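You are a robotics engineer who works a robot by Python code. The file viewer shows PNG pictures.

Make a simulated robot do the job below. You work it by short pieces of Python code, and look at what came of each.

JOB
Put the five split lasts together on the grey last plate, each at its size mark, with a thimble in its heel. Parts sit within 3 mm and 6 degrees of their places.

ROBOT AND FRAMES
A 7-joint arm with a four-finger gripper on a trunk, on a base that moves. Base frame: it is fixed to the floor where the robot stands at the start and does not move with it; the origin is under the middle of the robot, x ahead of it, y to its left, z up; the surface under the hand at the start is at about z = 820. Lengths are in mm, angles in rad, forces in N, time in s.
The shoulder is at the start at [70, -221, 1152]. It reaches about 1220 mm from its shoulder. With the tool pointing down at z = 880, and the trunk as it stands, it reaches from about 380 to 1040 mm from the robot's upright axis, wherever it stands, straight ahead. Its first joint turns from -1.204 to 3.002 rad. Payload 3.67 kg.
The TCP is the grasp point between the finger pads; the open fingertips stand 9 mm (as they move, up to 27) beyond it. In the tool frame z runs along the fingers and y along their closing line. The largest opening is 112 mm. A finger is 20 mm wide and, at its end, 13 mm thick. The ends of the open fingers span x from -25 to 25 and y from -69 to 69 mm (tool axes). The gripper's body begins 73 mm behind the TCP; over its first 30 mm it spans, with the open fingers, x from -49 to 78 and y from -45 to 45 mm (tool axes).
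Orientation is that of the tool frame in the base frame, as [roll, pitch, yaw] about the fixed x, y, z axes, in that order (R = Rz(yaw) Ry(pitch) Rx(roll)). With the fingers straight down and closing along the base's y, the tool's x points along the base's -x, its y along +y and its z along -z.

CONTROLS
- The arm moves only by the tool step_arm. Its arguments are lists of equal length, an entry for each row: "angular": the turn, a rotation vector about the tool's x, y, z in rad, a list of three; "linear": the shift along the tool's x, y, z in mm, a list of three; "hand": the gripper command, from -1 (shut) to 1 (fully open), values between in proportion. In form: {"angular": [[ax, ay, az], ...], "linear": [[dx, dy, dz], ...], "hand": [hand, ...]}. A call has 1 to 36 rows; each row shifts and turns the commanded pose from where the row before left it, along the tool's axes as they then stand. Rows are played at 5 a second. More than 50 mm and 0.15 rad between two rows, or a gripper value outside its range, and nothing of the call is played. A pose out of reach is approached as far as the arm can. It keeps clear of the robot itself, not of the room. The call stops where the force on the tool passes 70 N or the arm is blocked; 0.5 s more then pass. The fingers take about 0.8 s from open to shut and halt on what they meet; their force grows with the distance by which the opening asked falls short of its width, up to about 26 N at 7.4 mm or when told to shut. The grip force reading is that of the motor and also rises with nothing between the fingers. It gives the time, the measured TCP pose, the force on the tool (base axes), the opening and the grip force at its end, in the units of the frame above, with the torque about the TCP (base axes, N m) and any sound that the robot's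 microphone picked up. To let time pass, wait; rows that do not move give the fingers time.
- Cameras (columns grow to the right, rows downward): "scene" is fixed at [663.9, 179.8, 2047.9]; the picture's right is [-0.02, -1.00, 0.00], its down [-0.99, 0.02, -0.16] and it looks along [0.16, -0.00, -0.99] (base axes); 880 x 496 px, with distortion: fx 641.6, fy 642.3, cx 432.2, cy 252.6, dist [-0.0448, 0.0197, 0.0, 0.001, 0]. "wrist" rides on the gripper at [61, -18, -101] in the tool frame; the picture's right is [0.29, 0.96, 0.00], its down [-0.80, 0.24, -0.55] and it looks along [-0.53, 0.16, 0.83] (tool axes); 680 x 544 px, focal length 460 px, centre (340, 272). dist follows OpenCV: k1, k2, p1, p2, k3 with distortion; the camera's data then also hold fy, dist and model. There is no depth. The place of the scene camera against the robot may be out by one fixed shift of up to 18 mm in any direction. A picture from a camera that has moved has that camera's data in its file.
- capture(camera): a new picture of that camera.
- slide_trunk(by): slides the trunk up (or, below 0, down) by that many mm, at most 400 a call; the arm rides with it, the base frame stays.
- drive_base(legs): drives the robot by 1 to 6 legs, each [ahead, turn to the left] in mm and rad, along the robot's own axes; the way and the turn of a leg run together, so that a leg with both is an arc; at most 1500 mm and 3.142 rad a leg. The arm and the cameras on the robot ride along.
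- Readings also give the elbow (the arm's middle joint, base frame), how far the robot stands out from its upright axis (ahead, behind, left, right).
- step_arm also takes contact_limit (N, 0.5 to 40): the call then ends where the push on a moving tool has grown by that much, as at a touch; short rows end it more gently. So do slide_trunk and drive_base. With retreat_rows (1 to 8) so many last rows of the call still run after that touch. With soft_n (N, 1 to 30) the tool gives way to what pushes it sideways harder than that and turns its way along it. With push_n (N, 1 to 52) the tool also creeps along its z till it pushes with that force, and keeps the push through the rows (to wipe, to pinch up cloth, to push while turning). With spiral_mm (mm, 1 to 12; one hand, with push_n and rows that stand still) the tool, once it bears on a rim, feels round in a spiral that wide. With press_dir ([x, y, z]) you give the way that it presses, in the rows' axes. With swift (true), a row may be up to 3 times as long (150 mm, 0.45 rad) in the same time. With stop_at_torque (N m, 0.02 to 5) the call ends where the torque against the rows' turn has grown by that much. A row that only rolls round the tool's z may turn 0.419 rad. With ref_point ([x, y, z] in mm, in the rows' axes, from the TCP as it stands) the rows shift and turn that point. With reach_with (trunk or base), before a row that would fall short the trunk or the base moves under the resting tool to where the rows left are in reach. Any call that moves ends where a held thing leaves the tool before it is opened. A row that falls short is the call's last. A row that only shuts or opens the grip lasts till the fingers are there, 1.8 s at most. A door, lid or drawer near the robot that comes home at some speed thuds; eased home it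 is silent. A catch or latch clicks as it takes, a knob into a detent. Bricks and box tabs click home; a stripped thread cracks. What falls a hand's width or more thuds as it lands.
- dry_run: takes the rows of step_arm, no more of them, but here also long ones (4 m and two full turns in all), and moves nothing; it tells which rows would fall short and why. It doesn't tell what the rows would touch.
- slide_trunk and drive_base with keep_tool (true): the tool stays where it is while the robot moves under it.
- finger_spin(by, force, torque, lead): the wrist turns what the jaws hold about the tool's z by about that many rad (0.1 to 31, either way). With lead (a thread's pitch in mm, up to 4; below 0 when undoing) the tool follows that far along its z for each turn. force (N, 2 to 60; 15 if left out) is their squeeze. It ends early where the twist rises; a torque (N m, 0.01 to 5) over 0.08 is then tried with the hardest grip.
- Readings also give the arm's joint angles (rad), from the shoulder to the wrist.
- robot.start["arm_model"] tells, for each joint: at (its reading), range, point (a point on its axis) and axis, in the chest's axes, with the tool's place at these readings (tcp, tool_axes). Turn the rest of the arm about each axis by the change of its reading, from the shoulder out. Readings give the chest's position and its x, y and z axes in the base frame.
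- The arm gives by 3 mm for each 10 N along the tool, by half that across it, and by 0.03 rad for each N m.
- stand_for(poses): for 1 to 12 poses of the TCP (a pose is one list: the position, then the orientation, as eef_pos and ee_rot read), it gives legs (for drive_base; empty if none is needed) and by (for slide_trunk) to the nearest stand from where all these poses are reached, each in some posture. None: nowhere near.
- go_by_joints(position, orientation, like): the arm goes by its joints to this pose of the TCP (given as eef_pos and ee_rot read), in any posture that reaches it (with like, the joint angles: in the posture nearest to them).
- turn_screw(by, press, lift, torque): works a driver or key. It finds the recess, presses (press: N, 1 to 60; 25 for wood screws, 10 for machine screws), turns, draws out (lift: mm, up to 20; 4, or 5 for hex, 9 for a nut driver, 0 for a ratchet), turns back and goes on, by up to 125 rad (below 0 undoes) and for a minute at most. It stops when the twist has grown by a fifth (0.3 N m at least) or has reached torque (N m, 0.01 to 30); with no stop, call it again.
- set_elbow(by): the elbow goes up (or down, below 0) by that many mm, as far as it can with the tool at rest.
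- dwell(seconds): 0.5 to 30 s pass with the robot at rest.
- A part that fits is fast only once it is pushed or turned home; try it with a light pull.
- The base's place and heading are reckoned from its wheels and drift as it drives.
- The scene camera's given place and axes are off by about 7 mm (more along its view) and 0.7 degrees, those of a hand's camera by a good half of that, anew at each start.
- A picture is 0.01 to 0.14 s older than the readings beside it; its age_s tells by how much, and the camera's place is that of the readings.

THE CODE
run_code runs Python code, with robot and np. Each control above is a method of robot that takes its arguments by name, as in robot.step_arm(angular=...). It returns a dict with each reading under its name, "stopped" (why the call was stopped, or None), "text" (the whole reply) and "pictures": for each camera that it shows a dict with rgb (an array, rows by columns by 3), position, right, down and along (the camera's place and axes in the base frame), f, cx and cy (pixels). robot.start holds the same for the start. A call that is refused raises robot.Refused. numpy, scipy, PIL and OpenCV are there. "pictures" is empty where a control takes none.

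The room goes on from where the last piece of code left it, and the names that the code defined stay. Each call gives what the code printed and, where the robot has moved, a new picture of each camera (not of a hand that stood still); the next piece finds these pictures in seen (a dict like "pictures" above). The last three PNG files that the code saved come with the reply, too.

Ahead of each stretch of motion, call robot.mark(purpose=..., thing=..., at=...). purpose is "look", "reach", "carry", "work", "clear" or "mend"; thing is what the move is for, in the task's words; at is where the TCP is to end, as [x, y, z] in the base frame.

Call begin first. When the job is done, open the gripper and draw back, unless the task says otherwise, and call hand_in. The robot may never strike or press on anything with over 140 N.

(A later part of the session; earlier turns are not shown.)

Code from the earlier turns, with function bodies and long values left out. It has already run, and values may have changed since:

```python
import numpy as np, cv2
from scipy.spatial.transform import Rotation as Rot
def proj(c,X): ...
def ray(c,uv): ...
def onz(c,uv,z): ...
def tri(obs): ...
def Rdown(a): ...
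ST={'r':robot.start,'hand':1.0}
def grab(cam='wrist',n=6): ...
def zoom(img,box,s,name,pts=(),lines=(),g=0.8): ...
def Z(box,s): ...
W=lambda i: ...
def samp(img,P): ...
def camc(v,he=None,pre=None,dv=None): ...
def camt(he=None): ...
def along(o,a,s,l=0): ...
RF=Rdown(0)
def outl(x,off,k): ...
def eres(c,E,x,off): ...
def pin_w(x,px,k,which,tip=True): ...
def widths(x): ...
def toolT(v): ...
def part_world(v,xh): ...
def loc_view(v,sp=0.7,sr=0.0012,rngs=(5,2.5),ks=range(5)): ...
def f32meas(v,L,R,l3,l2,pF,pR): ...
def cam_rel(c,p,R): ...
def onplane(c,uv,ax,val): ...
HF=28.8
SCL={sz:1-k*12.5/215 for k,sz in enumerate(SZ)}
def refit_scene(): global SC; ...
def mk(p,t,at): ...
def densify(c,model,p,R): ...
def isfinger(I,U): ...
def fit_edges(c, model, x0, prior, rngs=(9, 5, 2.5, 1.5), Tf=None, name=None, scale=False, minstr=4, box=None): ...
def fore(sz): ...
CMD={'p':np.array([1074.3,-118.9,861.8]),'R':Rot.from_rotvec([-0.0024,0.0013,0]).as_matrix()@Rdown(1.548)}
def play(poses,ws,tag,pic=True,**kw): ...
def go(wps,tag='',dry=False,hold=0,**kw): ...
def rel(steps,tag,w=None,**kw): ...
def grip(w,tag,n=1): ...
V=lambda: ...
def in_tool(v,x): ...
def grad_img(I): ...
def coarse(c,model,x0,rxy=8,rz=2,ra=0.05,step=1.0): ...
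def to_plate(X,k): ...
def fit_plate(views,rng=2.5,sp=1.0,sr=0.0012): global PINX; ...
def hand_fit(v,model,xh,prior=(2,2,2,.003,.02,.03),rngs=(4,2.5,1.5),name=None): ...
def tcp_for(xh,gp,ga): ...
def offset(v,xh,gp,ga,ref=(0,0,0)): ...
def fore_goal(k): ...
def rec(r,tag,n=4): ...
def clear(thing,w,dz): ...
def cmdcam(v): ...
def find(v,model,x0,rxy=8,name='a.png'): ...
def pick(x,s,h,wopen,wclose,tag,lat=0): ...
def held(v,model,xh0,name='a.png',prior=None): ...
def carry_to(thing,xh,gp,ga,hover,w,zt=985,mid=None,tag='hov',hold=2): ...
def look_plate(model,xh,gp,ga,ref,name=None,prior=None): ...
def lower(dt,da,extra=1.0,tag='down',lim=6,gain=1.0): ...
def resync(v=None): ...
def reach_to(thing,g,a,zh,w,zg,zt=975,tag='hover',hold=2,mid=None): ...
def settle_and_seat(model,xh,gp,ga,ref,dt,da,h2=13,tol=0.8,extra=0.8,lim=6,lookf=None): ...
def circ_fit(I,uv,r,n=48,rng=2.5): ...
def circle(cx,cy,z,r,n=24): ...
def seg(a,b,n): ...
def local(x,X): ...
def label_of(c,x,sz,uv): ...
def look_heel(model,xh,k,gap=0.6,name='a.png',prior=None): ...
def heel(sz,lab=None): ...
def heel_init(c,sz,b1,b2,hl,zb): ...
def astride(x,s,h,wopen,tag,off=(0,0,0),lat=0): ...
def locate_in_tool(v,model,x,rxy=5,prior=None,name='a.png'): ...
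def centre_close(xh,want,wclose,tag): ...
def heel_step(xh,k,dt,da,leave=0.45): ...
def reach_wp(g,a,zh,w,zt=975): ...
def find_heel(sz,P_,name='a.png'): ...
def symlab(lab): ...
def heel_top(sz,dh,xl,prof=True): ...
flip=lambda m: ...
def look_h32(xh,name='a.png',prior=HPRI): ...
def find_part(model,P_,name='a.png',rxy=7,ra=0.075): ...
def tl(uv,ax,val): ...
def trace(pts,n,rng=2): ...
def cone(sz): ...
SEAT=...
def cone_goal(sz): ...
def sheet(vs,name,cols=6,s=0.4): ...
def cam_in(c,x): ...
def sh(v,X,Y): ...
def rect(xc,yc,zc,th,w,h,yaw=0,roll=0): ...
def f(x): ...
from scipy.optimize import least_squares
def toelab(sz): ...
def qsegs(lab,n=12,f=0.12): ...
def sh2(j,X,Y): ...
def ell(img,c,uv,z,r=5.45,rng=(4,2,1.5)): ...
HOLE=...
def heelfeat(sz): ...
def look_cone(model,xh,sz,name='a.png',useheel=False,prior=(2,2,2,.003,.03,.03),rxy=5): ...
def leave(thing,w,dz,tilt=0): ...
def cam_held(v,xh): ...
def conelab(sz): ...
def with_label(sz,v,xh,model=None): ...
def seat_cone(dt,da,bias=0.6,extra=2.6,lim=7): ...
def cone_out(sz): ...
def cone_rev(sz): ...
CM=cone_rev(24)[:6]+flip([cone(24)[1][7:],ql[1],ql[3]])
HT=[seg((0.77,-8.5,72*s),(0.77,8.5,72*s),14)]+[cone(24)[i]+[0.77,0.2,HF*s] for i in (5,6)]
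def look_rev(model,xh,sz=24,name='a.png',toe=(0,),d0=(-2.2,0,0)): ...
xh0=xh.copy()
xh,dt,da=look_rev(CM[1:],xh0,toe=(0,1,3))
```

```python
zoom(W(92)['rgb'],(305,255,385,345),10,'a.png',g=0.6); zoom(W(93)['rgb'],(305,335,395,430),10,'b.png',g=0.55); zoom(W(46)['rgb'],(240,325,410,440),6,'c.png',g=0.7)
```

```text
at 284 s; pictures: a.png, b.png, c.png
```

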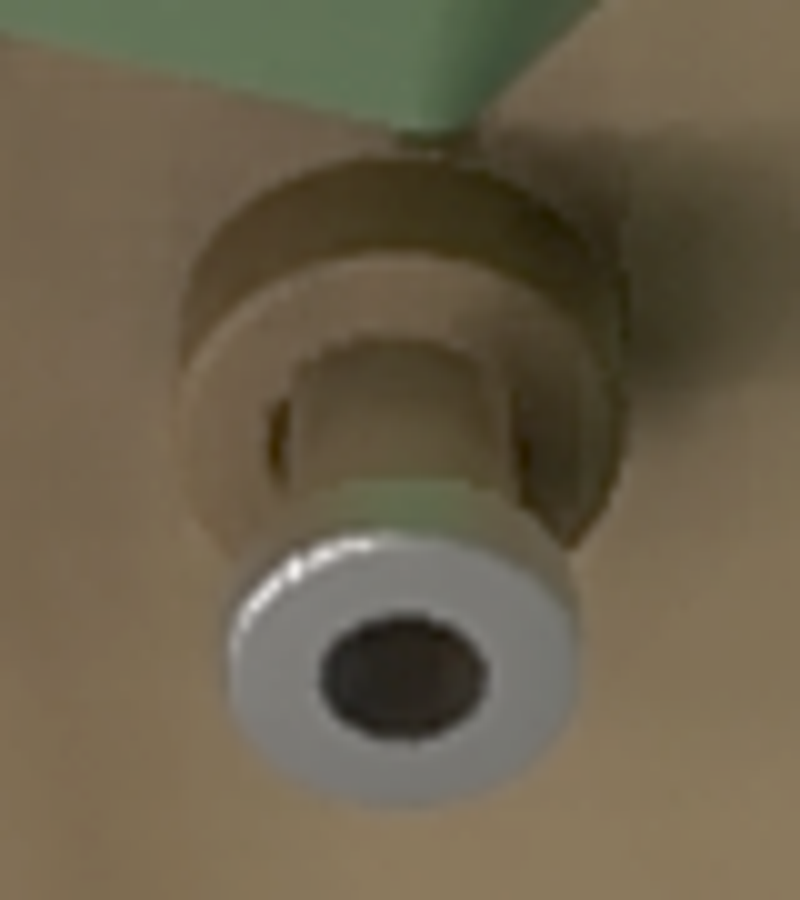

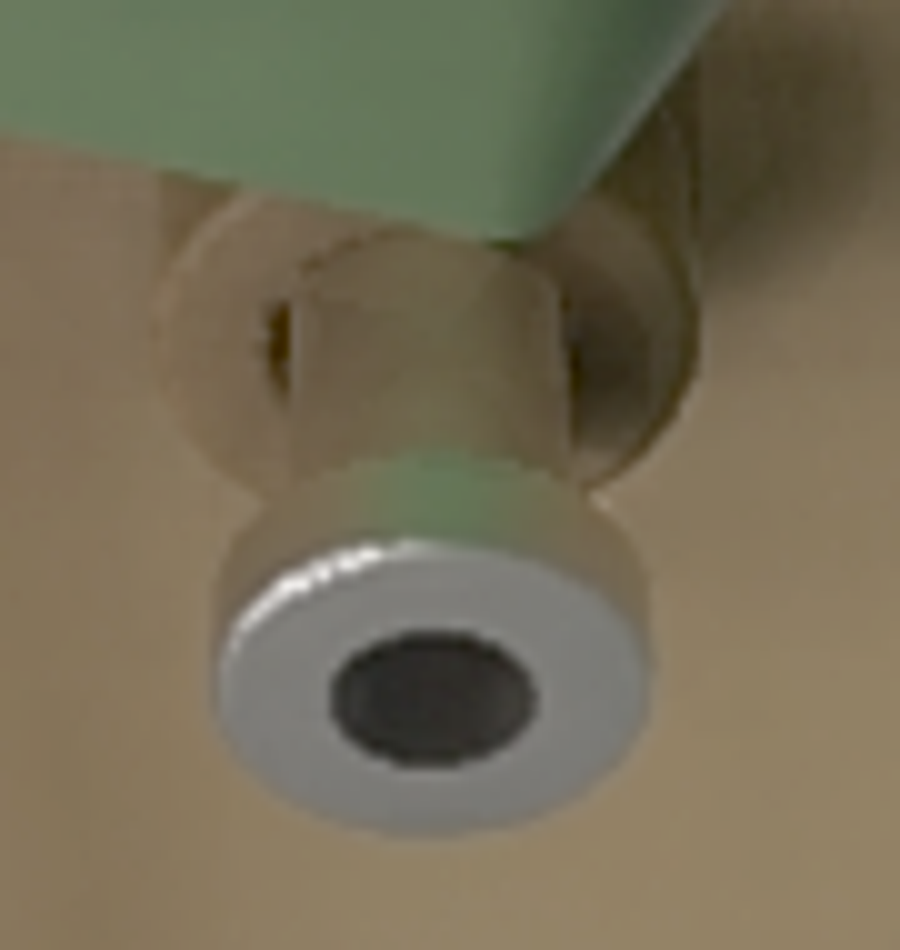

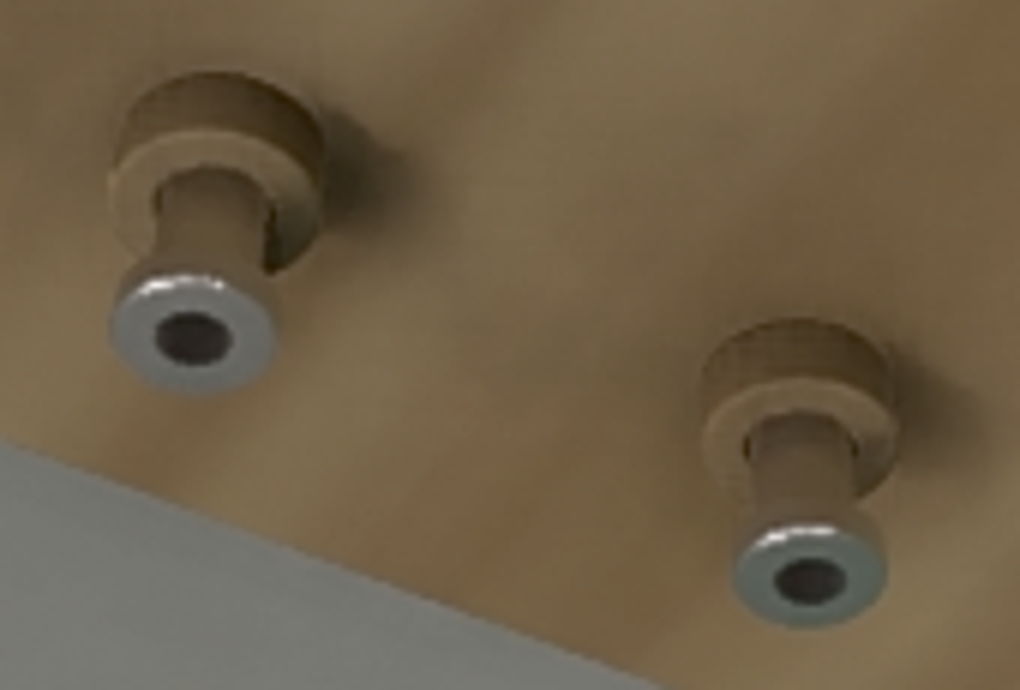

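```python
za=Z((305,255),10); zb=Z((305,335),10); zc=Z((240,325),6); c92,c93,c46=camc(92),camc(93),camc(46)
T5,e=tri([(c92,za(403,677)),(c93,zb(434,698))]); print('top',T5,e)
print('collar top',tri([(c92,za(400,435)),(c93,zb(428,350))]))
def on_axis(c,uv,xy,r=0):
    d=ray(c,uv)[0]; o=c['position']; L=np.linalg.norm(np.array(xy[:2])-o[:2])-r; return o[2]+d[2]*L/np.linalg.norm(d[:2])
def diam(c,a,b,X): return np.linalg.norm(ray(c,a)[0]-ray(c,b)[0])*np.linalg.norm(X-c['position'])
# axis from the collar's foot on the board
for c,z_,foot,cl,cr,ctop,fl,fr,top,sl_,sr_,flo,ftn,bl,br in [(c92,za,(405,155),(178,430),(627,420),(400,435),(225,670),(581,670),(403,677),(290,430),(512,430),(405,478),(403,530),(320,677),(488,677)),
   (c46,zc,(213,72),(110,205),(323,200),(216,205),(111,335),(278,335),(194,338),(158,220),(266,220),(197,252),(194,275),(155,338),(233,338)),
   (c46,zc,(797,318),(702,445),(897,440),(800,445),(733,578),(888,578),(810,581),(752,460),(853,460),(808,498),(808,522),(774,581),(846,581))]:
    F=onz(c,z_(*foot),830.3)[0]; u=F[:2]-c['position'][:2]; u/=np.linalg.norm(u); Rc_=diam(c,z_(*cl),z_(*cr),F+np.r_[u*10,8])/2; xy=F[:2]+u*Rc_
    zt=on_axis(c,z_(*top),xy); X=np.r_[xy,zt]; Df=diam(c,z_(*fl),z_(*fr),X)
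    print('axis',xy,'collar D %.1f top %.1f'%(2*Rc_,on_axis(c,z_(*ctop),xy)),'thimble top %.1f'%zt,onz(c,z_(*top),zt)[0,:2],'flange D %.2f'%Df,'shank %.2f'%diam(c,z_(*sl_),z_(*sr_),np.r_[xy,843]),'flange low %.1f near top %.1f'%(on_axis(c,z_(*flo),xy,Df/2),on_axis(c,z_(*ftn),xy,Df/2)),'bore %.2f'%diam(c,z_(*bl),z_(*br),X))
# hole depth
zh=Z((230,0),3); cp=cam_in(camc(101),np.array([978.62,759.81,841.23,-0.0004,-0.0066,0.043]))
for uv in [(520,180),(560,160),(586,110)]:
    d=ray(cp,zh(*uv))[0]; o=cp['position']; zs=np.linspace(55,0,551); P=o+d*((zs-o[2])/d[2])[:,None]; rr=np.hypot(P[:,0]-21.91,P[:,1]+0.12); k=np.where((rr[:-1]<5.4)&(rr[1:]>=5.4))[0]; print('depth',55.26-zs[k])
```

```text
top [1077.85 -321.26  864.02] [np.float64(1.2549348476901843), np.float64(1.2549348476900872)]
collar top (array([1078.17, -319.56,  850.91]), [np.float64(1.2601739580296831), np.float64(1.2601739580297393)])
axis [1078.5  -329.57] collar D 19.8 top 837.7 thimble top 854.3 [1077.9  -329.48] flange D 14.63 shank 9.59 flange low 850.4 near top 853.8 bore 6.91
axis [ 948.36 -328.31] collar D 19.8 top 837.5 thimble top 854.2 [ 950.49 -327.62] flange D 14.73 shank 9.91 flange low 851.0 near top 853.8 bore 6.88
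axis [1016.37 -328.33] collar D 19.6 top 838.2 thimble top 854.7 [1015.64 -328.84] flange D 14.79 shank 10.01 flange low 851.0 near top 853.8 bore 6.87
depth [18.86]
depth [20.36]
depth [20.06]
at 284 s; pictures: none, as the robot has not moved
```

```python
Ssc=dict(SC,rgb=grab('scene',6)['rgb'])
TH=onz(Ssc,[(693.3,132.5),(696.5,165),(699.5,198),(702.5,231.5),(705.3,265.3)],854.3)[::-1]; print(TH)
print(CMD,ST['a'])
```

```text
[[ 818.23 -325.14  854.3 ]
 [ 882.61 -326.72  854.3 ]
 [ 947.61 -327.99  854.3 ]
 [1012.87 -329.28  854.3 ]
 [1078.41 -330.2   854.3 ]]
{'p': array([955.5 , 759.16, 888.24]), 'R': array([[ 1.  ,  0.05,  0.  ],
       [ 0.05, -1.  , -0.  ],
       [ 0.  ,  0.  , -1.  ]])} 3.189296959920787
at 284 s; pictures: none, as the robot has not moved
```

```python
r=leave('instep block of last 24',56,46)
TH[:,:2]+=[[1,0],[1,0],[1.3,0],[2,0.5],[0,0.6]]
aT=-0.6; g=along(TH[0],aT,15); p=CMD['p']; a0=ST['a']
mk('reach','thimble',(*g,870))
wp=[(p[0]-2,p[1]-12,962,a0-0.04,56),(890,220,972,(a0+aT)/2,32),(g[0]+2,g[1]+14,935,aT+0.04,32),(*g,912,aT,32),(*g,898,aT,32)]
go(wp,dry=True,blend=45,acc=13)
r=go(wp,'t1 hover',blend=45,acc=13,hold=2)
v=V(); c=camc(v); u=proj(c,TH[0])[0]; print(u); zoom(c['rgb'],(int(u[0]-60),int(u[1]-70),int(u[0]+60),int(u[1]+50)),8,'a.png',pts=[u],g=0.6)
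```

```text
t 285.9 pos [954.4, 759.7, 931.4] a -3.0876 zaxis [-0.0001, 0.0016] F [0.3, -0.4, -0.5] M [0.0, 0.01, 0.0] w 55.7 gf 0.0 stop None
    ['joint angles: [2.232, 0.246, 0.339, 1.478, -0.552, -0.878, -2.054]', "joints allow a turn about the tool's z of: [3.665, -1.222]", 'chest position: [184.5, 327.0, 1152.0]']
31 every row is in reach
t 293.6 pos [830.5, -331.6, 896.0] a -0.5956 zaxis [0.0042, -0.0009] F [0.6, -0.4, -0.2] M [0.05, 0.03, 0.0] w 32.8 gf 0.0 stop None
view 104
   camTCP [ 829.06 -332.03  895.77] a -0.5953 tilt mrad [ 3.92 -1.75] cmd [ 831.61 -333.61  898.     -0.6 ]
    ['mean force: [-0.21, 0.07, -0.18]', 'joint angles: [2.707, 0.784, -1.627, 1.778, 0.756, -0.733, -0.876]', "joints allow a turn about the tool's z of: [4.189, -2.443]", 'chest position: [194.2, 315.9, 1153.3]']
[359.13 148.19]
at 294 s; pictures: scene, wrist, a.png
```

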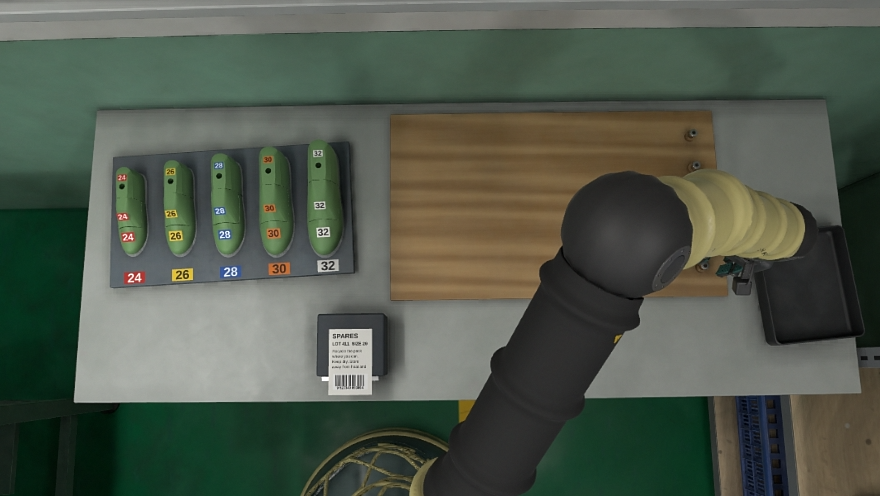

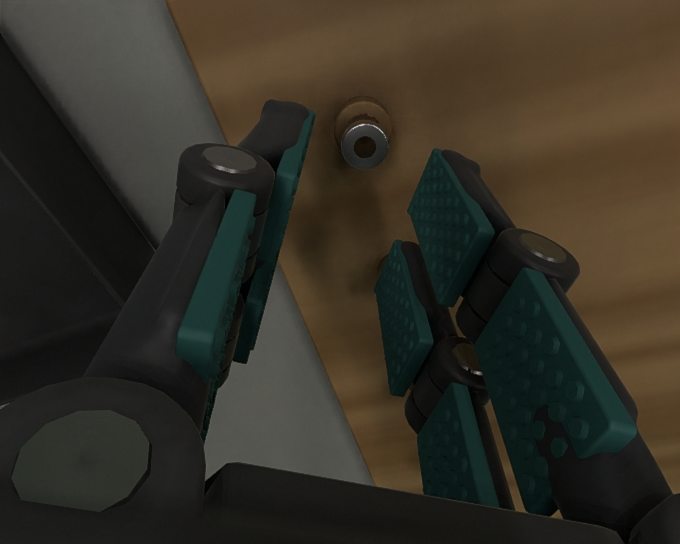

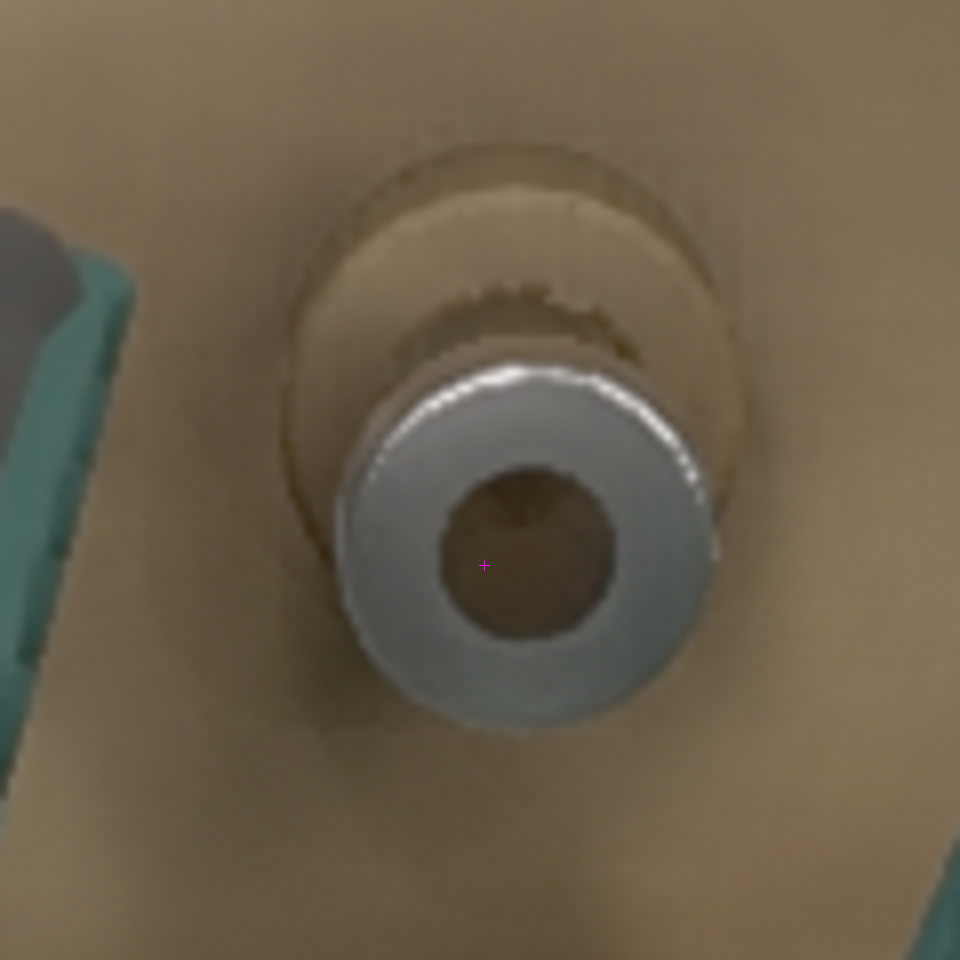

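```python
def bore(v,zt,uv=None,r=3.45,rng=(5,2,1.5)):
    ct=dict(camt(),rgb=W(v)['rgb']); m,rr,e=ell(ct['rgb'],ct,uv,zt,r,rng); print('bore',m,'r %.3f e %.3f'%(rr,e)); return m,rr
m,rr=bore(V(),41.6,(365,146.6)); ct=dict(camt(),rgb=W(V())['rgb'])
zoom(ct['rgb'],(230,85,520,320),4,'a.png',g=0.55)
print(onplane(ct,[(434,150),(487,233),(315,113),(293,178)],0,24))
```

```text
bore [13.    1.69 41.6 ] r 3.503 e 0.017
[[ 24.    16.81  20.73]
 [ 24.    19.44 -24.09]
 [ 24.   -16.5   21.44]
 [ 24.   -18.51 -23.67]]
at 294 s; pictures: a.png
```

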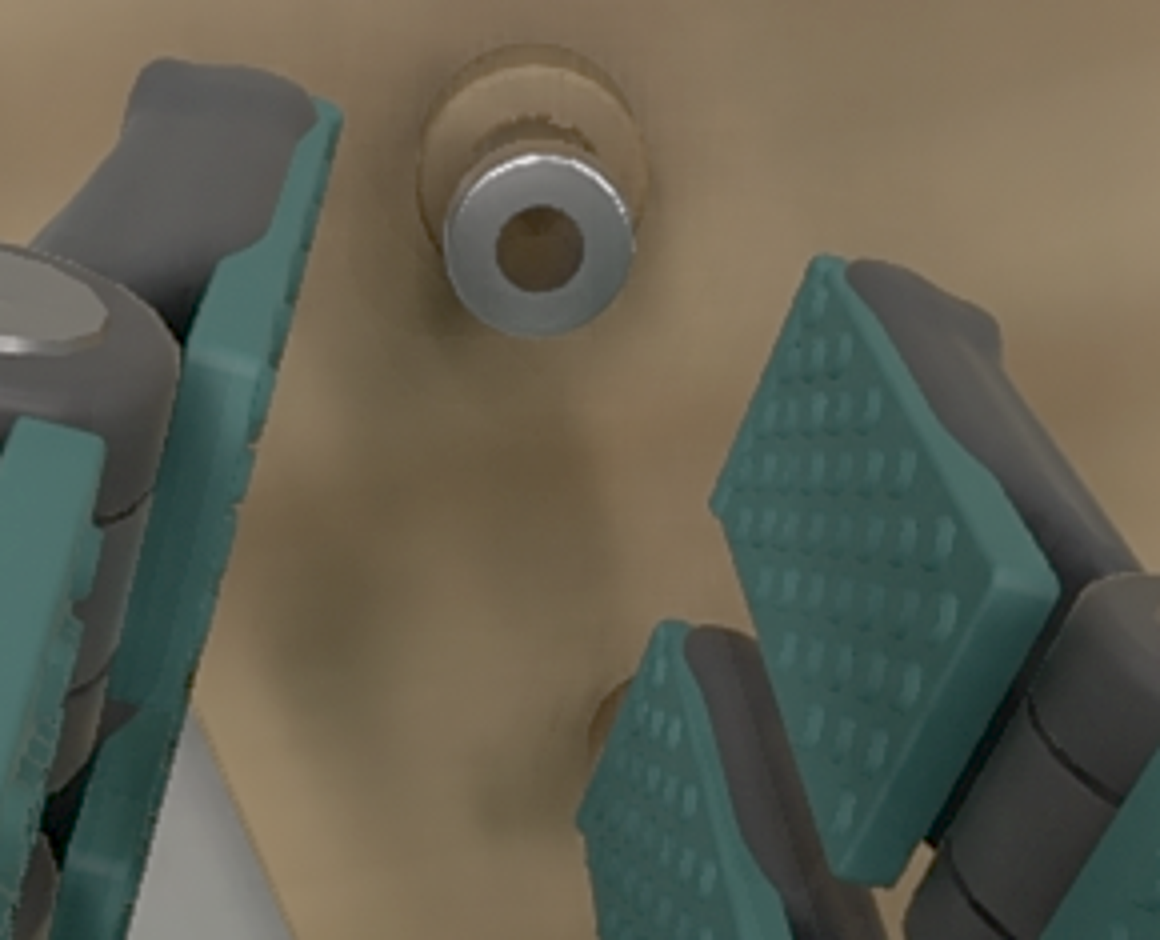

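```python
def down_to_thimble(m,w=26,zt=16.3,xt=15):
    d=CMD['R']@(m-[xt,0,zt])
    return rel([(d[0]*0.6,d[1]*0.6,d[2]*0.36,0),(d[0]*0.4,d[1]*0.4,d[2]*0.42,0),(0,0,d[2]*0.22,0),(0,0,0,0)],'astride',w=w)
r=down_to_thimble(m,xt=14)
def thimble_top(v,zt,uv=None,xy=(15,0)):
    if uv is None: uv=proj(camt(),[*xy,zt])[0]
    m,rr=bore(v,zt,uv,rng=(7,3,1.5,1.5)); o=camt()['position']; m=o+(m-o)*3.5/rr; print('top by size',m); return m
m=thimble_top(V(),16.3)
zoom(W(V())['rgb'],(270,85,470,260),5,'a.png',g=0.55,lines=[proj(camt(),circle(*m,3.5))])
```

```text
t 295.7 pos [830.5, -329.7, 876.3] a -0.5966 zaxis [0.0056, -0.0007] F [0.6, 0.5, 1.0] M [0.02, -0.03, 0.01] w 25.5 gf 0.0 stop None
view 105
   camTCP [ 830.31 -331.06  876.33] a -0.5963 tilt mrad [ 4.6  -2.42] cmd [ 833.38 -332.78  872.7    -0.6 ]
    ['joint angles: [2.697, 0.801, -1.607, 1.791, 0.787, -0.7, -0.902]', "joints allow a turn about the tool's z of: [4.189, -2.443]", 'chest position: [196.9, 312.4, 1153.2]']
bore [14.35 -0.81 16.3 ] r 3.381 e 0.017
top by size [12.86 -0.14 20.41]
at 296 s; pictures: scene, wrist, a.png
```

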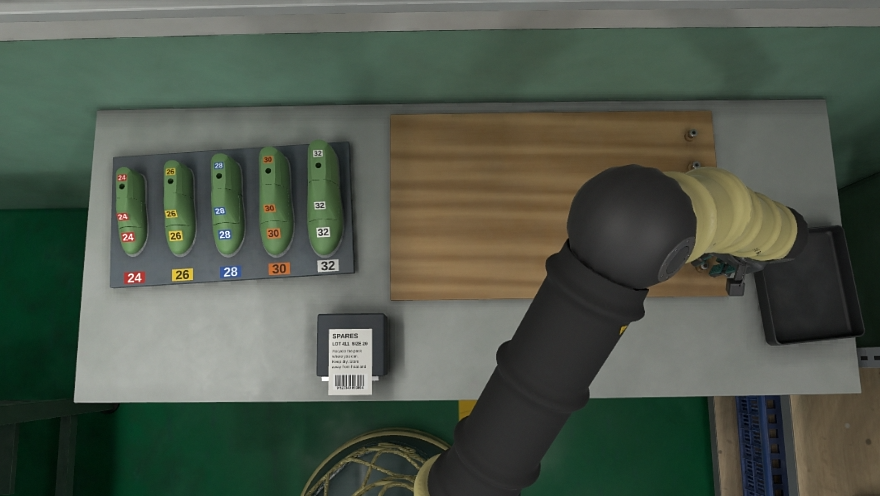

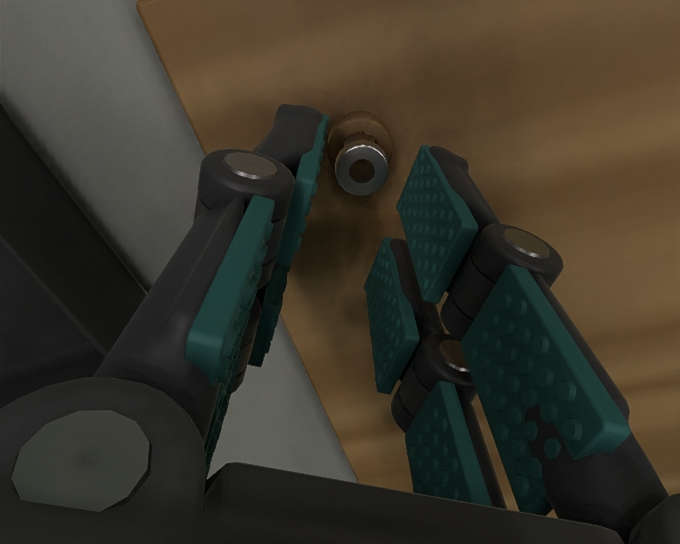

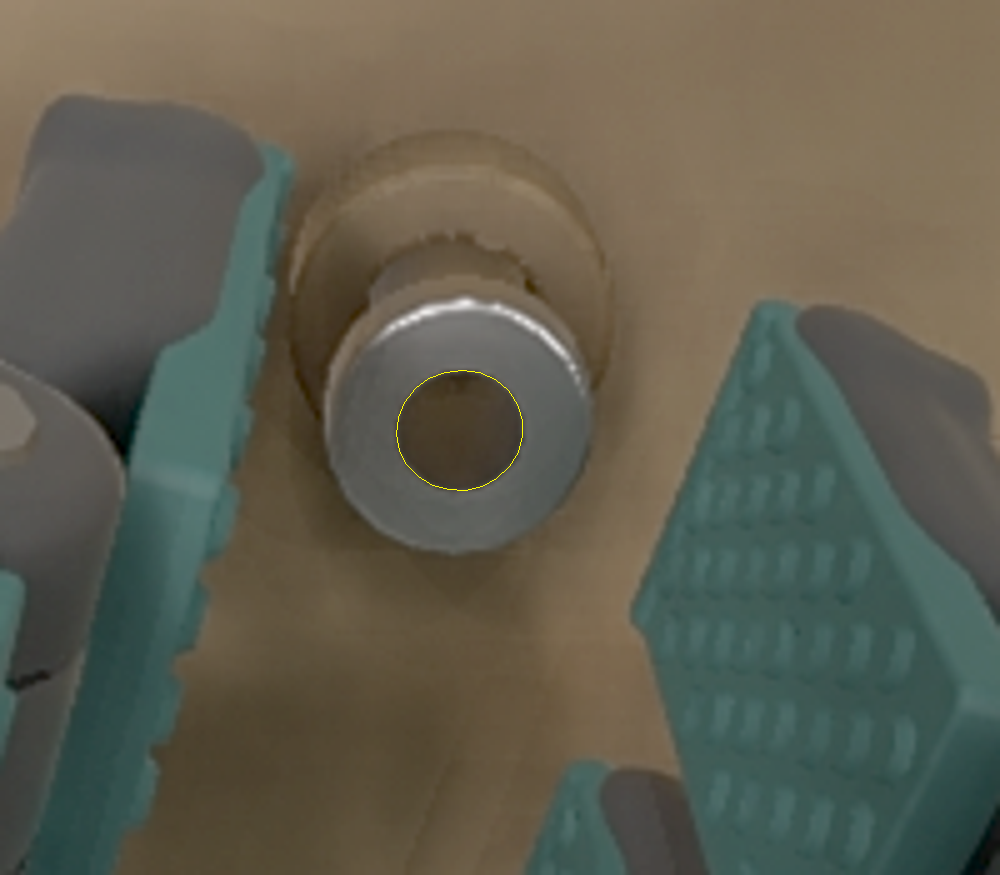

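```python
d=CMD['R']@np.array([-0.8,0,3.3])
r=rel([(*d,0),(0,0,0,0)],'astride2',w=21)
m=thimble_top(V(),16.3)
```

```text
t 297.2 pos [833.0, -334.4, 867.7] a -0.5966 zaxis [0.0036, -0.0018] F [-0.5, 0.0, -0.5] M [0.01, 0.02, 0.0] w 20.8 gf 0.1 stop None
view 106
   camTCP [ 833.71 -332.81  867.5 ] a -0.5953 tilt mrad [ 4.42 -1.57] cmd [ 834.04 -333.23  869.4    -0.6 ]
    ['joint angles: [2.69, 0.826, -1.597, 1.765, 0.784, -0.703, -0.892]', "joints allow a turn about the tool's z of: [4.189, -2.443]", 'chest position: [194.7, 316.3, 1153.4]']
bore [15.82  1.31 16.3 ] r 3.634 e 0.015
top by size [17.32  0.54 11.99]
at 297 s; pictures: scene, wrist
```

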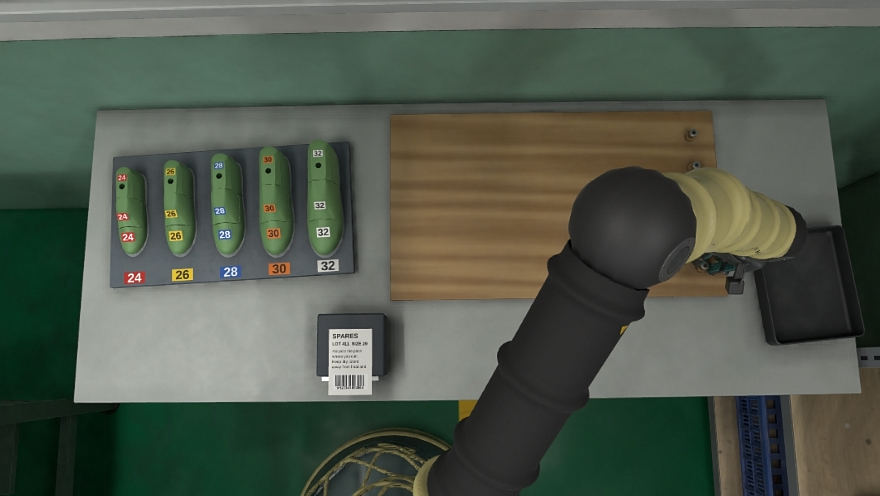

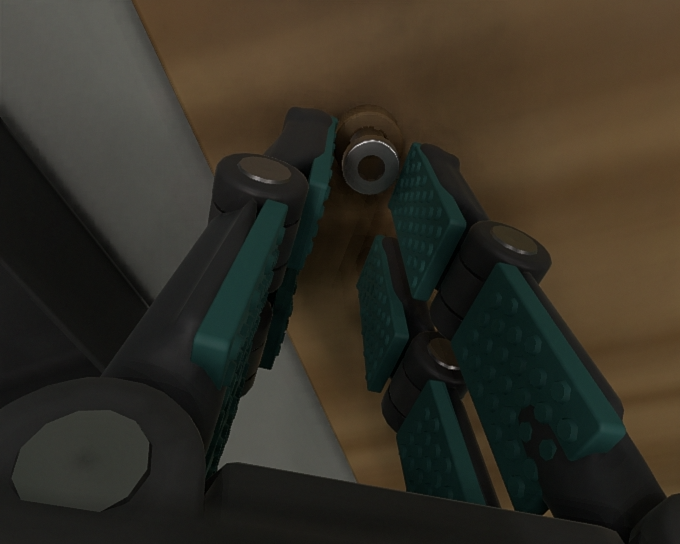

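```python
d=CMD['R']@np.array([1.3,0,-1.6])
r=rel([(*d,0),(0,0,0,0),(0,0,0,0)],'t1 closed',w=[21,21,4])
m=thimble_top(V(),16.3)
zoom(W(V())['rgb'],(310,90,430,220),8,'a.png',g=0.55,lines=[proj(camt(),circle(*m,3.5))])
```

```text
t 298.3 pos [831.5, -331.7, 872.1] a -0.5966 zaxis [0.0036, -0.0018] F [0.2, 0.0, -0.3] M [-0.01, 0.06, 0.04] w 14.5 gf 25.5 stop None
view 107
   camTCP [ 832.36 -331.67  871.76] a -0.5953 tilt mrad [ 3.87 -1.11] cmd [ 832.97 -332.5   871.     -0.6 ]
    ['mean force: [-0.07, -0.26, -0.31]', 'joint angles: [2.691, 0.815, -1.6, 1.777, 0.784, -0.702, -0.894]', "joints allow a turn about the tool's z of: [4.189, -2.443]", 'chest position: [194.4, 315.0, 1154.6]']
bore [14.19  0.33 16.3 ] r 3.527 e 0.023
top by size [14.51  0.17 15.4 ]
at 298 s; pictures: scene, wrist, a.png
```

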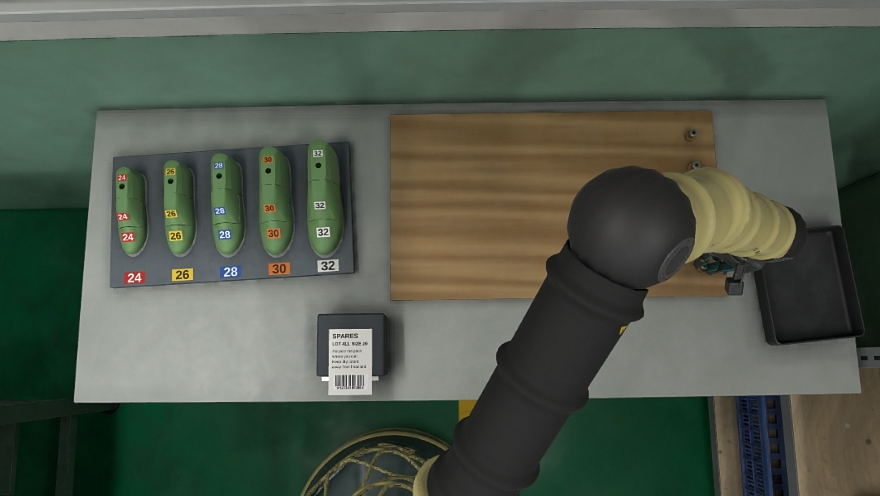

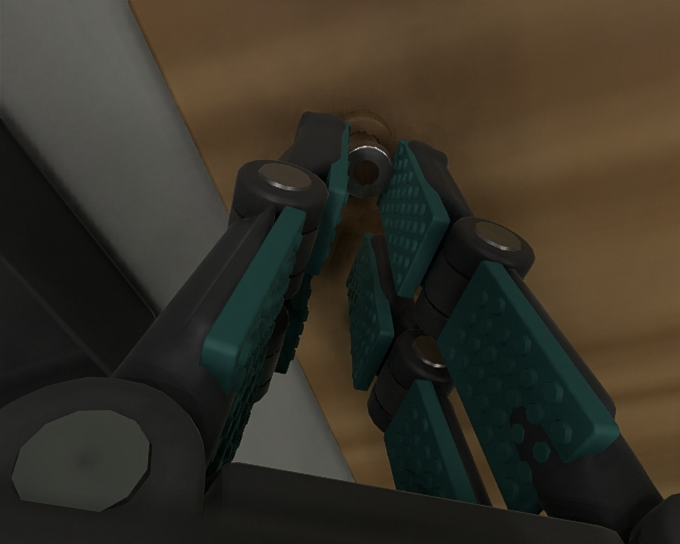

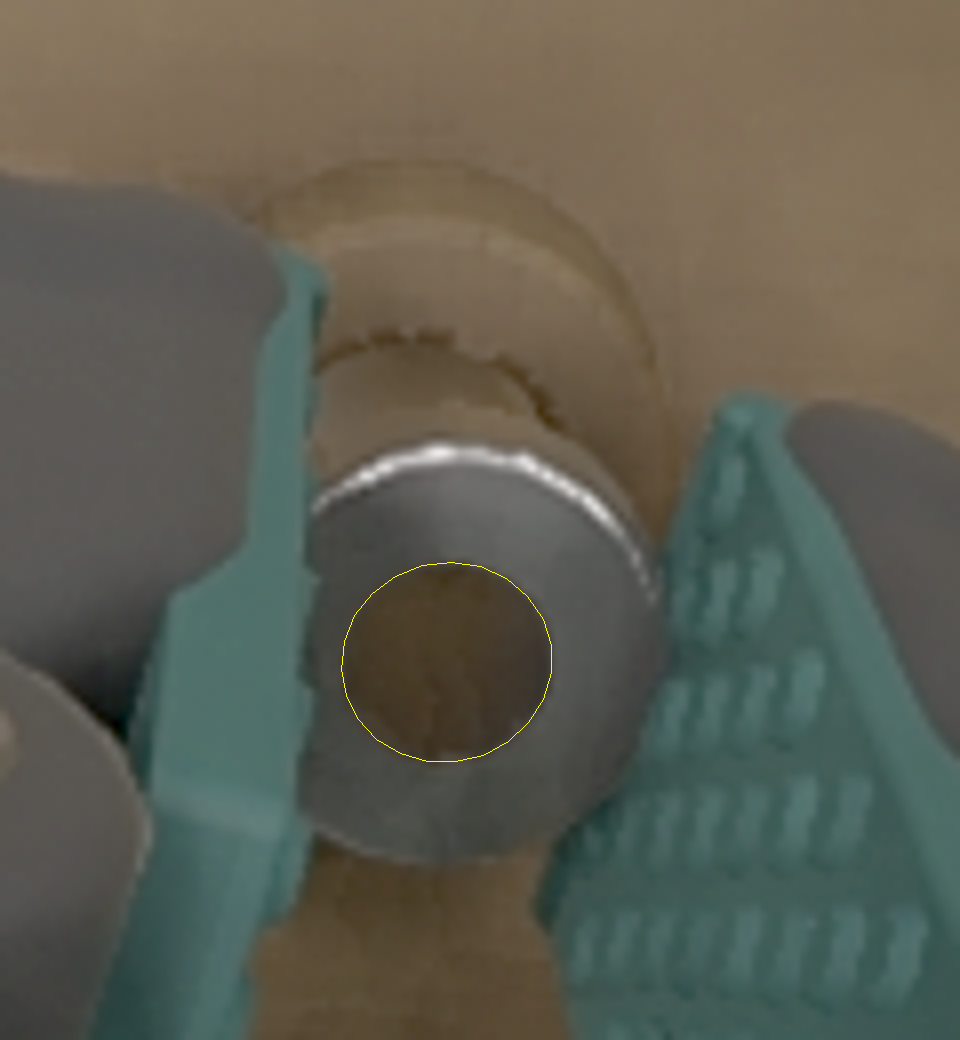

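```python
def hole_w(sz): x,y,a=SEAT[sz]; return np.r_[along((x,y),a,HOLE[sz][0],HOLE[sz][1]),840.3+72*SCL[sz]]
def carry_thimble(sz,m,hv=11,a=0.1,first=None):
    h=hole_w(sz); t=h-Rdown(a)@(m+[0,0,24]); p=CMD['p']; a0=ST['a']; mk('carry','thimble for last %d'%sz,h-Rdown(a)@(m+[0,0,9]))
    u=t[:2]-p[:2]; L=np.linalg.norm(u); u/=L; z=t[2]+hv
    k=min(0.62,(300-p[1])/(t[1]-p[1]))
    wp=[(p[0],p[1],p[2]+52,a0,4),(*(p[:2]+u*L*k-[max(0,(p[0]+u[0]*L*k)-1040),0]),988,a0+(a-a0)*k,4),(*(t[:2]-u*12),max(z+28,982),a-0.02*np.sign(a-a0),4),(t[0],t[1],z+12,a,4),(t[0],t[1],z,a,4)]
    return go(wp,'thimble %d hov'%sz,blend=45,acc=13,hold=2)
mt=np.array([14.3,0.2,16.0])
r=carry_thimble(24,mt)
m=thimble_top(V(),16.3); v=V(); c=camc(v)
zoom(c['rgb'],(300,60,440,220),7,'a.png',g=0.55,lines=[proj(camt(),circle(*m,3.5)),proj(c,circle(*hole_w(24),5.4))])
```

```text
t 305.2 pos [1016.3, 763.5, 945.0] a 0.1006 zaxis [-0.0029, -0.0009] F [0.0, 0.1, -0.2] M [-0.02, -0.02, 0.0] w 14.5 gf 25.6 stop None
view 108
   camTCP [1015.6   763.17  945.25] a 0.1024 tilt mrad [-3.07 -2.72] cmd [1016.65  762.78  946.56    0.1 ]
    ['mean force: [-0.06, -0.12, -0.27]', 'joint angles: [2.168, -0.22, -0.36, 1.307, 0.513, -0.976, 0.304]', "joints allow a turn about the tool's z of: [2.793, -4.189]", 'chest position: [184.0, 326.6, 1152.3]']
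bore [14.11  0.38 16.3 ] r 3.531 e 0.031
top by size [14.49  0.21 15.26]
at 305 s; pictures: scene, wrist, a.png
```

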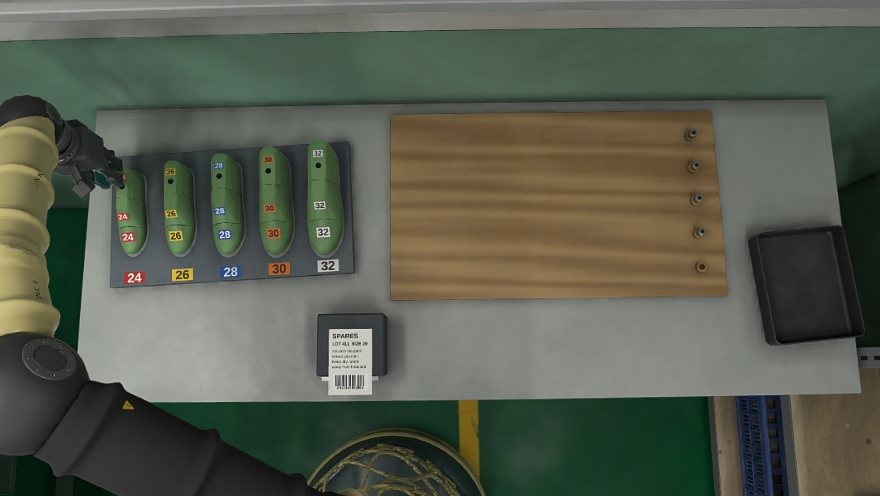

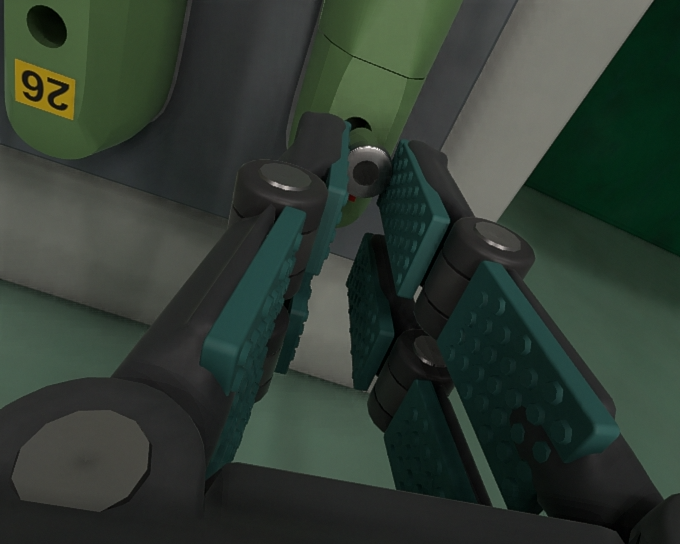

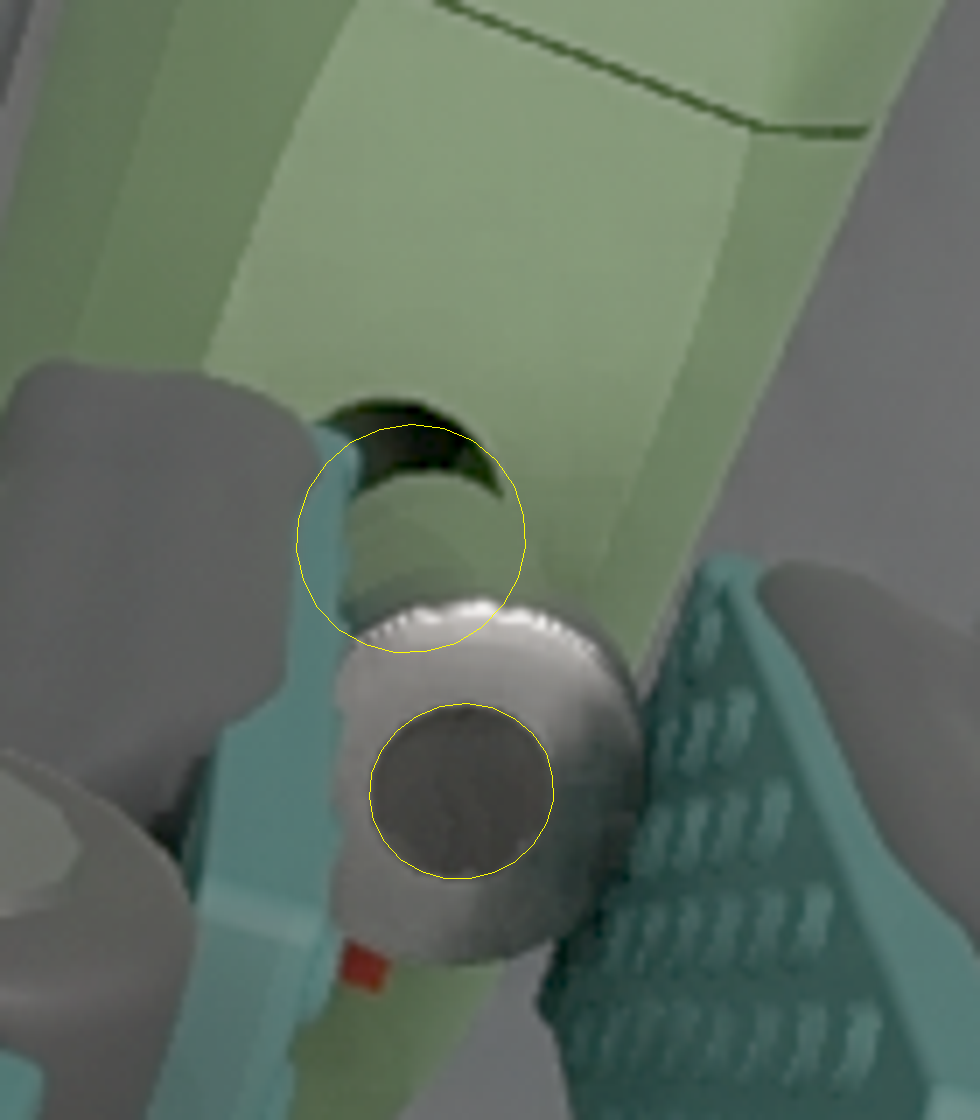

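```python
def arc_fit(ct,m0,r,t0,t1,rngs=(4,2,1.5),n=30,sign=None,free=False):
    # edge of known polarity (sign>0: brighter outside), fixed radius, in a level plane
    img=ct['rgb']; m=np.array(m0,float); t=np.linspace(t0,t1,n); G_=img.astype(float).mean(2,keepdims=True).repeat(3,2)
    for g in rngs:
        C_=np.c_[np.cos(t),np.sin(t),0*t]; U=proj(ct,m+r*C_); N=proj(ct,m+(r+.1)*C_)-U; N/=np.linalg.norm(N,axis=1)[:,None]
        s=np.arange(-g-1,g+1.01,0.25); val=samp(G_,U[:,None]+N[:,None]*s[None,:,None])[...,0]; d=(val[:,6:]-val[:,:-6])*sign; ss=s[3:-3]; o=[];w_=[]
        for di in d:
            k=int(np.argmax(di)); lo,hi=max(0,k-4),min(len(di),k+5); w=np.maximum(di[lo:hi]-0.5*di[k],0)+1e-9; o.append((ss[lo:hi]*w).sum()/w.sum()); w_.append(di[k])
        w_=np.array(w_); ok=w_>max(3,0.3*np.percentile(w_,80)); P=onz(ct,(U+N*np.array(o)[:,None])[ok],m[2])
        s_=least_squares(lambda x:np.hypot(P[:,0]-x[0],P[:,1]-x[1])-r,m[:2],loss='cauchy',f_scale=0.08); m[:2]=s_.x
    print('arc',m,'n',ok.sum(),'med %.3f'%np.median(np.abs(s_.fun))); return m
v=V(); c=camc(v); ct=dict(camt(),rgb=c['rgb'])
x26=fit_edges(c,heelfeat(26),coarse(c,heelfeat(26),np.r_[SEAT[26][:2],840.3,0,0,SEAT[26][2]],rxy=4,rz=2,ra=0),[3,3,2,.002,.002,.004],rngs=(3,2,1.5))
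p,R=toolT(v); h0=R.T@(hole_w(24)+(x26[:3]-[*SEAT[26][:2],840.3])-p); print(h0)
hh=arc_fit(ct,h0,5.4,-0.75,1.1,sign=1); tip=arc_fit(ct,[14.5,0.2,39.3],5.0,-0.9,0.45,sign=-1)
zoom(c['rgb'],(330,100,400,170),14,'a.png',g=0.55,lines=[proj(ct,circle(*hh,5.4,60)),proj(ct,circle(*tip,5.0,60))])
```

```text
coarse [ 0.06 -1.    0.    0.    0.  ]
fit [983.46 666.92 839.93] rot [-0.0004, -0.0007, 0.0236] scale 1.0000 n 47 inl 47 med 0.18 sd [0.19 0.24 0.38 1.96 1.93 2.5 ]
[13.61 -0.56 50.12]
arc [13.85 -1.56 50.12] n 30 med 0.025
arc [14.4  -0.23 39.3 ] n 28 med 0.027
at 305 s; pictures: a.png
```

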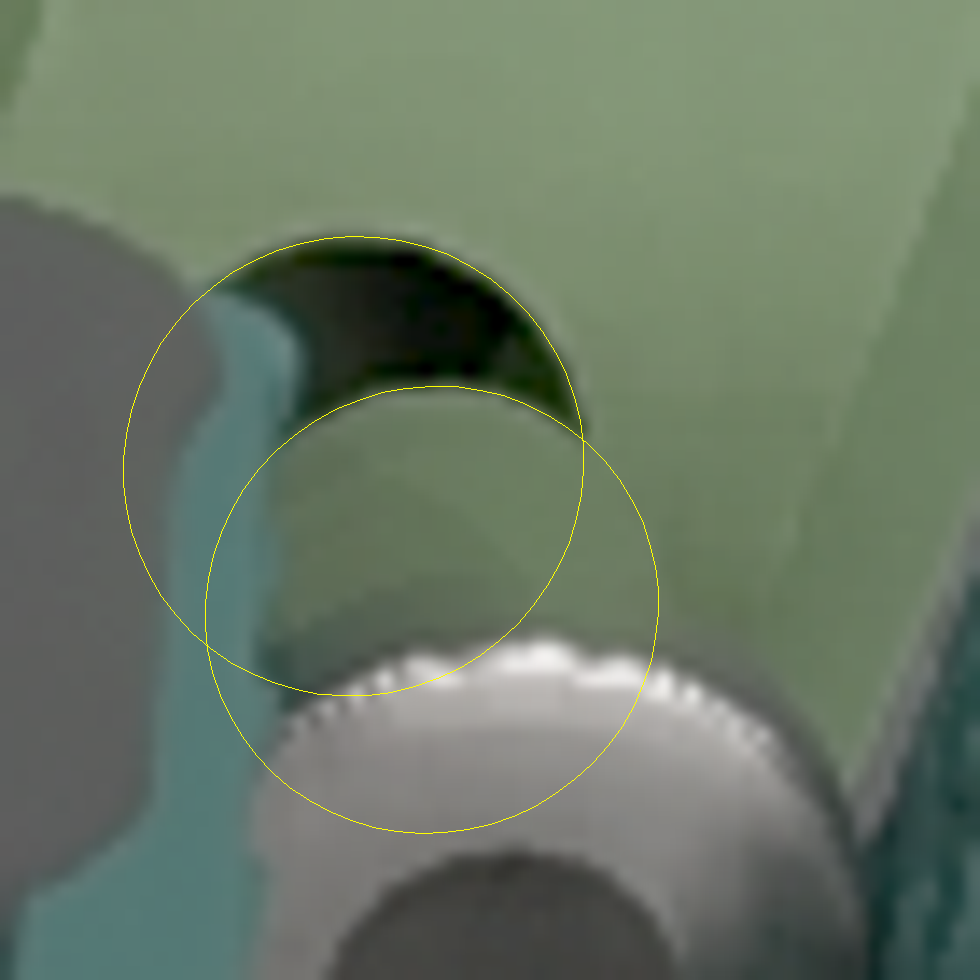

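```python
d=CMD['R']@(hh-tip-[0,0,3.8]); z_prev=(hh[2],CMD['p'][2])
r=rel([(d[0],d[1],d[2]*0.6,0),(0,0,d[2]*0.4,0),(0,0,0,0)],'hov2')
def look_hole(sz,nb,tip0,name='a.png',rng=4,tipfit=True):
    v=V(); c=camc(v); ct=dict(camt(),rgb=c['rgb']); p,R=toolT(v); sh_=np.array([-0.5,-0.3,-0.6])
    if nb:
        x0=np.r_[SEAT[nb][:2],840.3,0,0,SEAT[nb][2]]; xn=fit_edges(c,heelfeat(nb),coarse(c,heelfeat(nb),x0,rxy=4,rz=2,ra=0),[3,3,1.5,.002,.002,.004],rngs=(3,2,1.5)); sh_=xn[:3]-x0[:3]
    h0=R.T@(hole_w(sz)+sh_-p); print('h0',h0)
    hh=arc_fit(ct,h0,5.4,-0.75,0.9,sign=1,rngs=(rng,2,1.5)); tip=arc_fit(ct,tip0,5.0,-0.9,0.4,sign=-1,rngs=(2.5,1.5)) if tipfit else tip0
    zoom(c['rgb'],(330,100,400,170),14,name,g=0.55,lines=[proj(ct,circle(*hh,5.4,60)),proj(ct,circle(*tip,5.0,60))]); print('offset',hh-tip); return hh,tip
hh,tip2=look_hole(24,26,tip,tipfit=False); zoom(W(V())['rgb'],(330,100,400,170),14,'b.png',g=0.55)
```

```text
t 305.9 pos [1016.1, 761.9, 937.5] a 0.1006 zaxis [-0.0029, -0.0009] F [0.1, 0.6, -0.2] M [-0.01, -0.01, -0.04] w 14.5 gf 25.6 stop None
view 109
   camTCP [1015.56  761.92  939.11] a 0.1032 tilt mrad [-4.26 -1.68] cmd [1017.32  761.52  939.54    0.1 ]
    ['joint angles: [2.161, -0.216, -0.358, 1.311, 0.513, -0.965, 0.3]', "joints allow a turn about the tool's z of: [2.793, -4.189]", 'chest position: [184.0, 326.6, 1152.3]']
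coarse [ 0.06 -1.    0.    0.    0.  ]
fit [983.02 667.33 840.88] rot [-0.0005, -0.0006, 0.0247] scale 1.0000 n 48 inl 46 med 0.16 sd [0.18 0.23 0.34 1.96 1.92 2.42]
h0 [13.82  1.07 43.04]
arc [14.14  0.28 43.04] n 30 med 0.023
offset [-0.26  0.52  3.74]
at 306 s; pictures: scene, wrist, a.png, b.png
```

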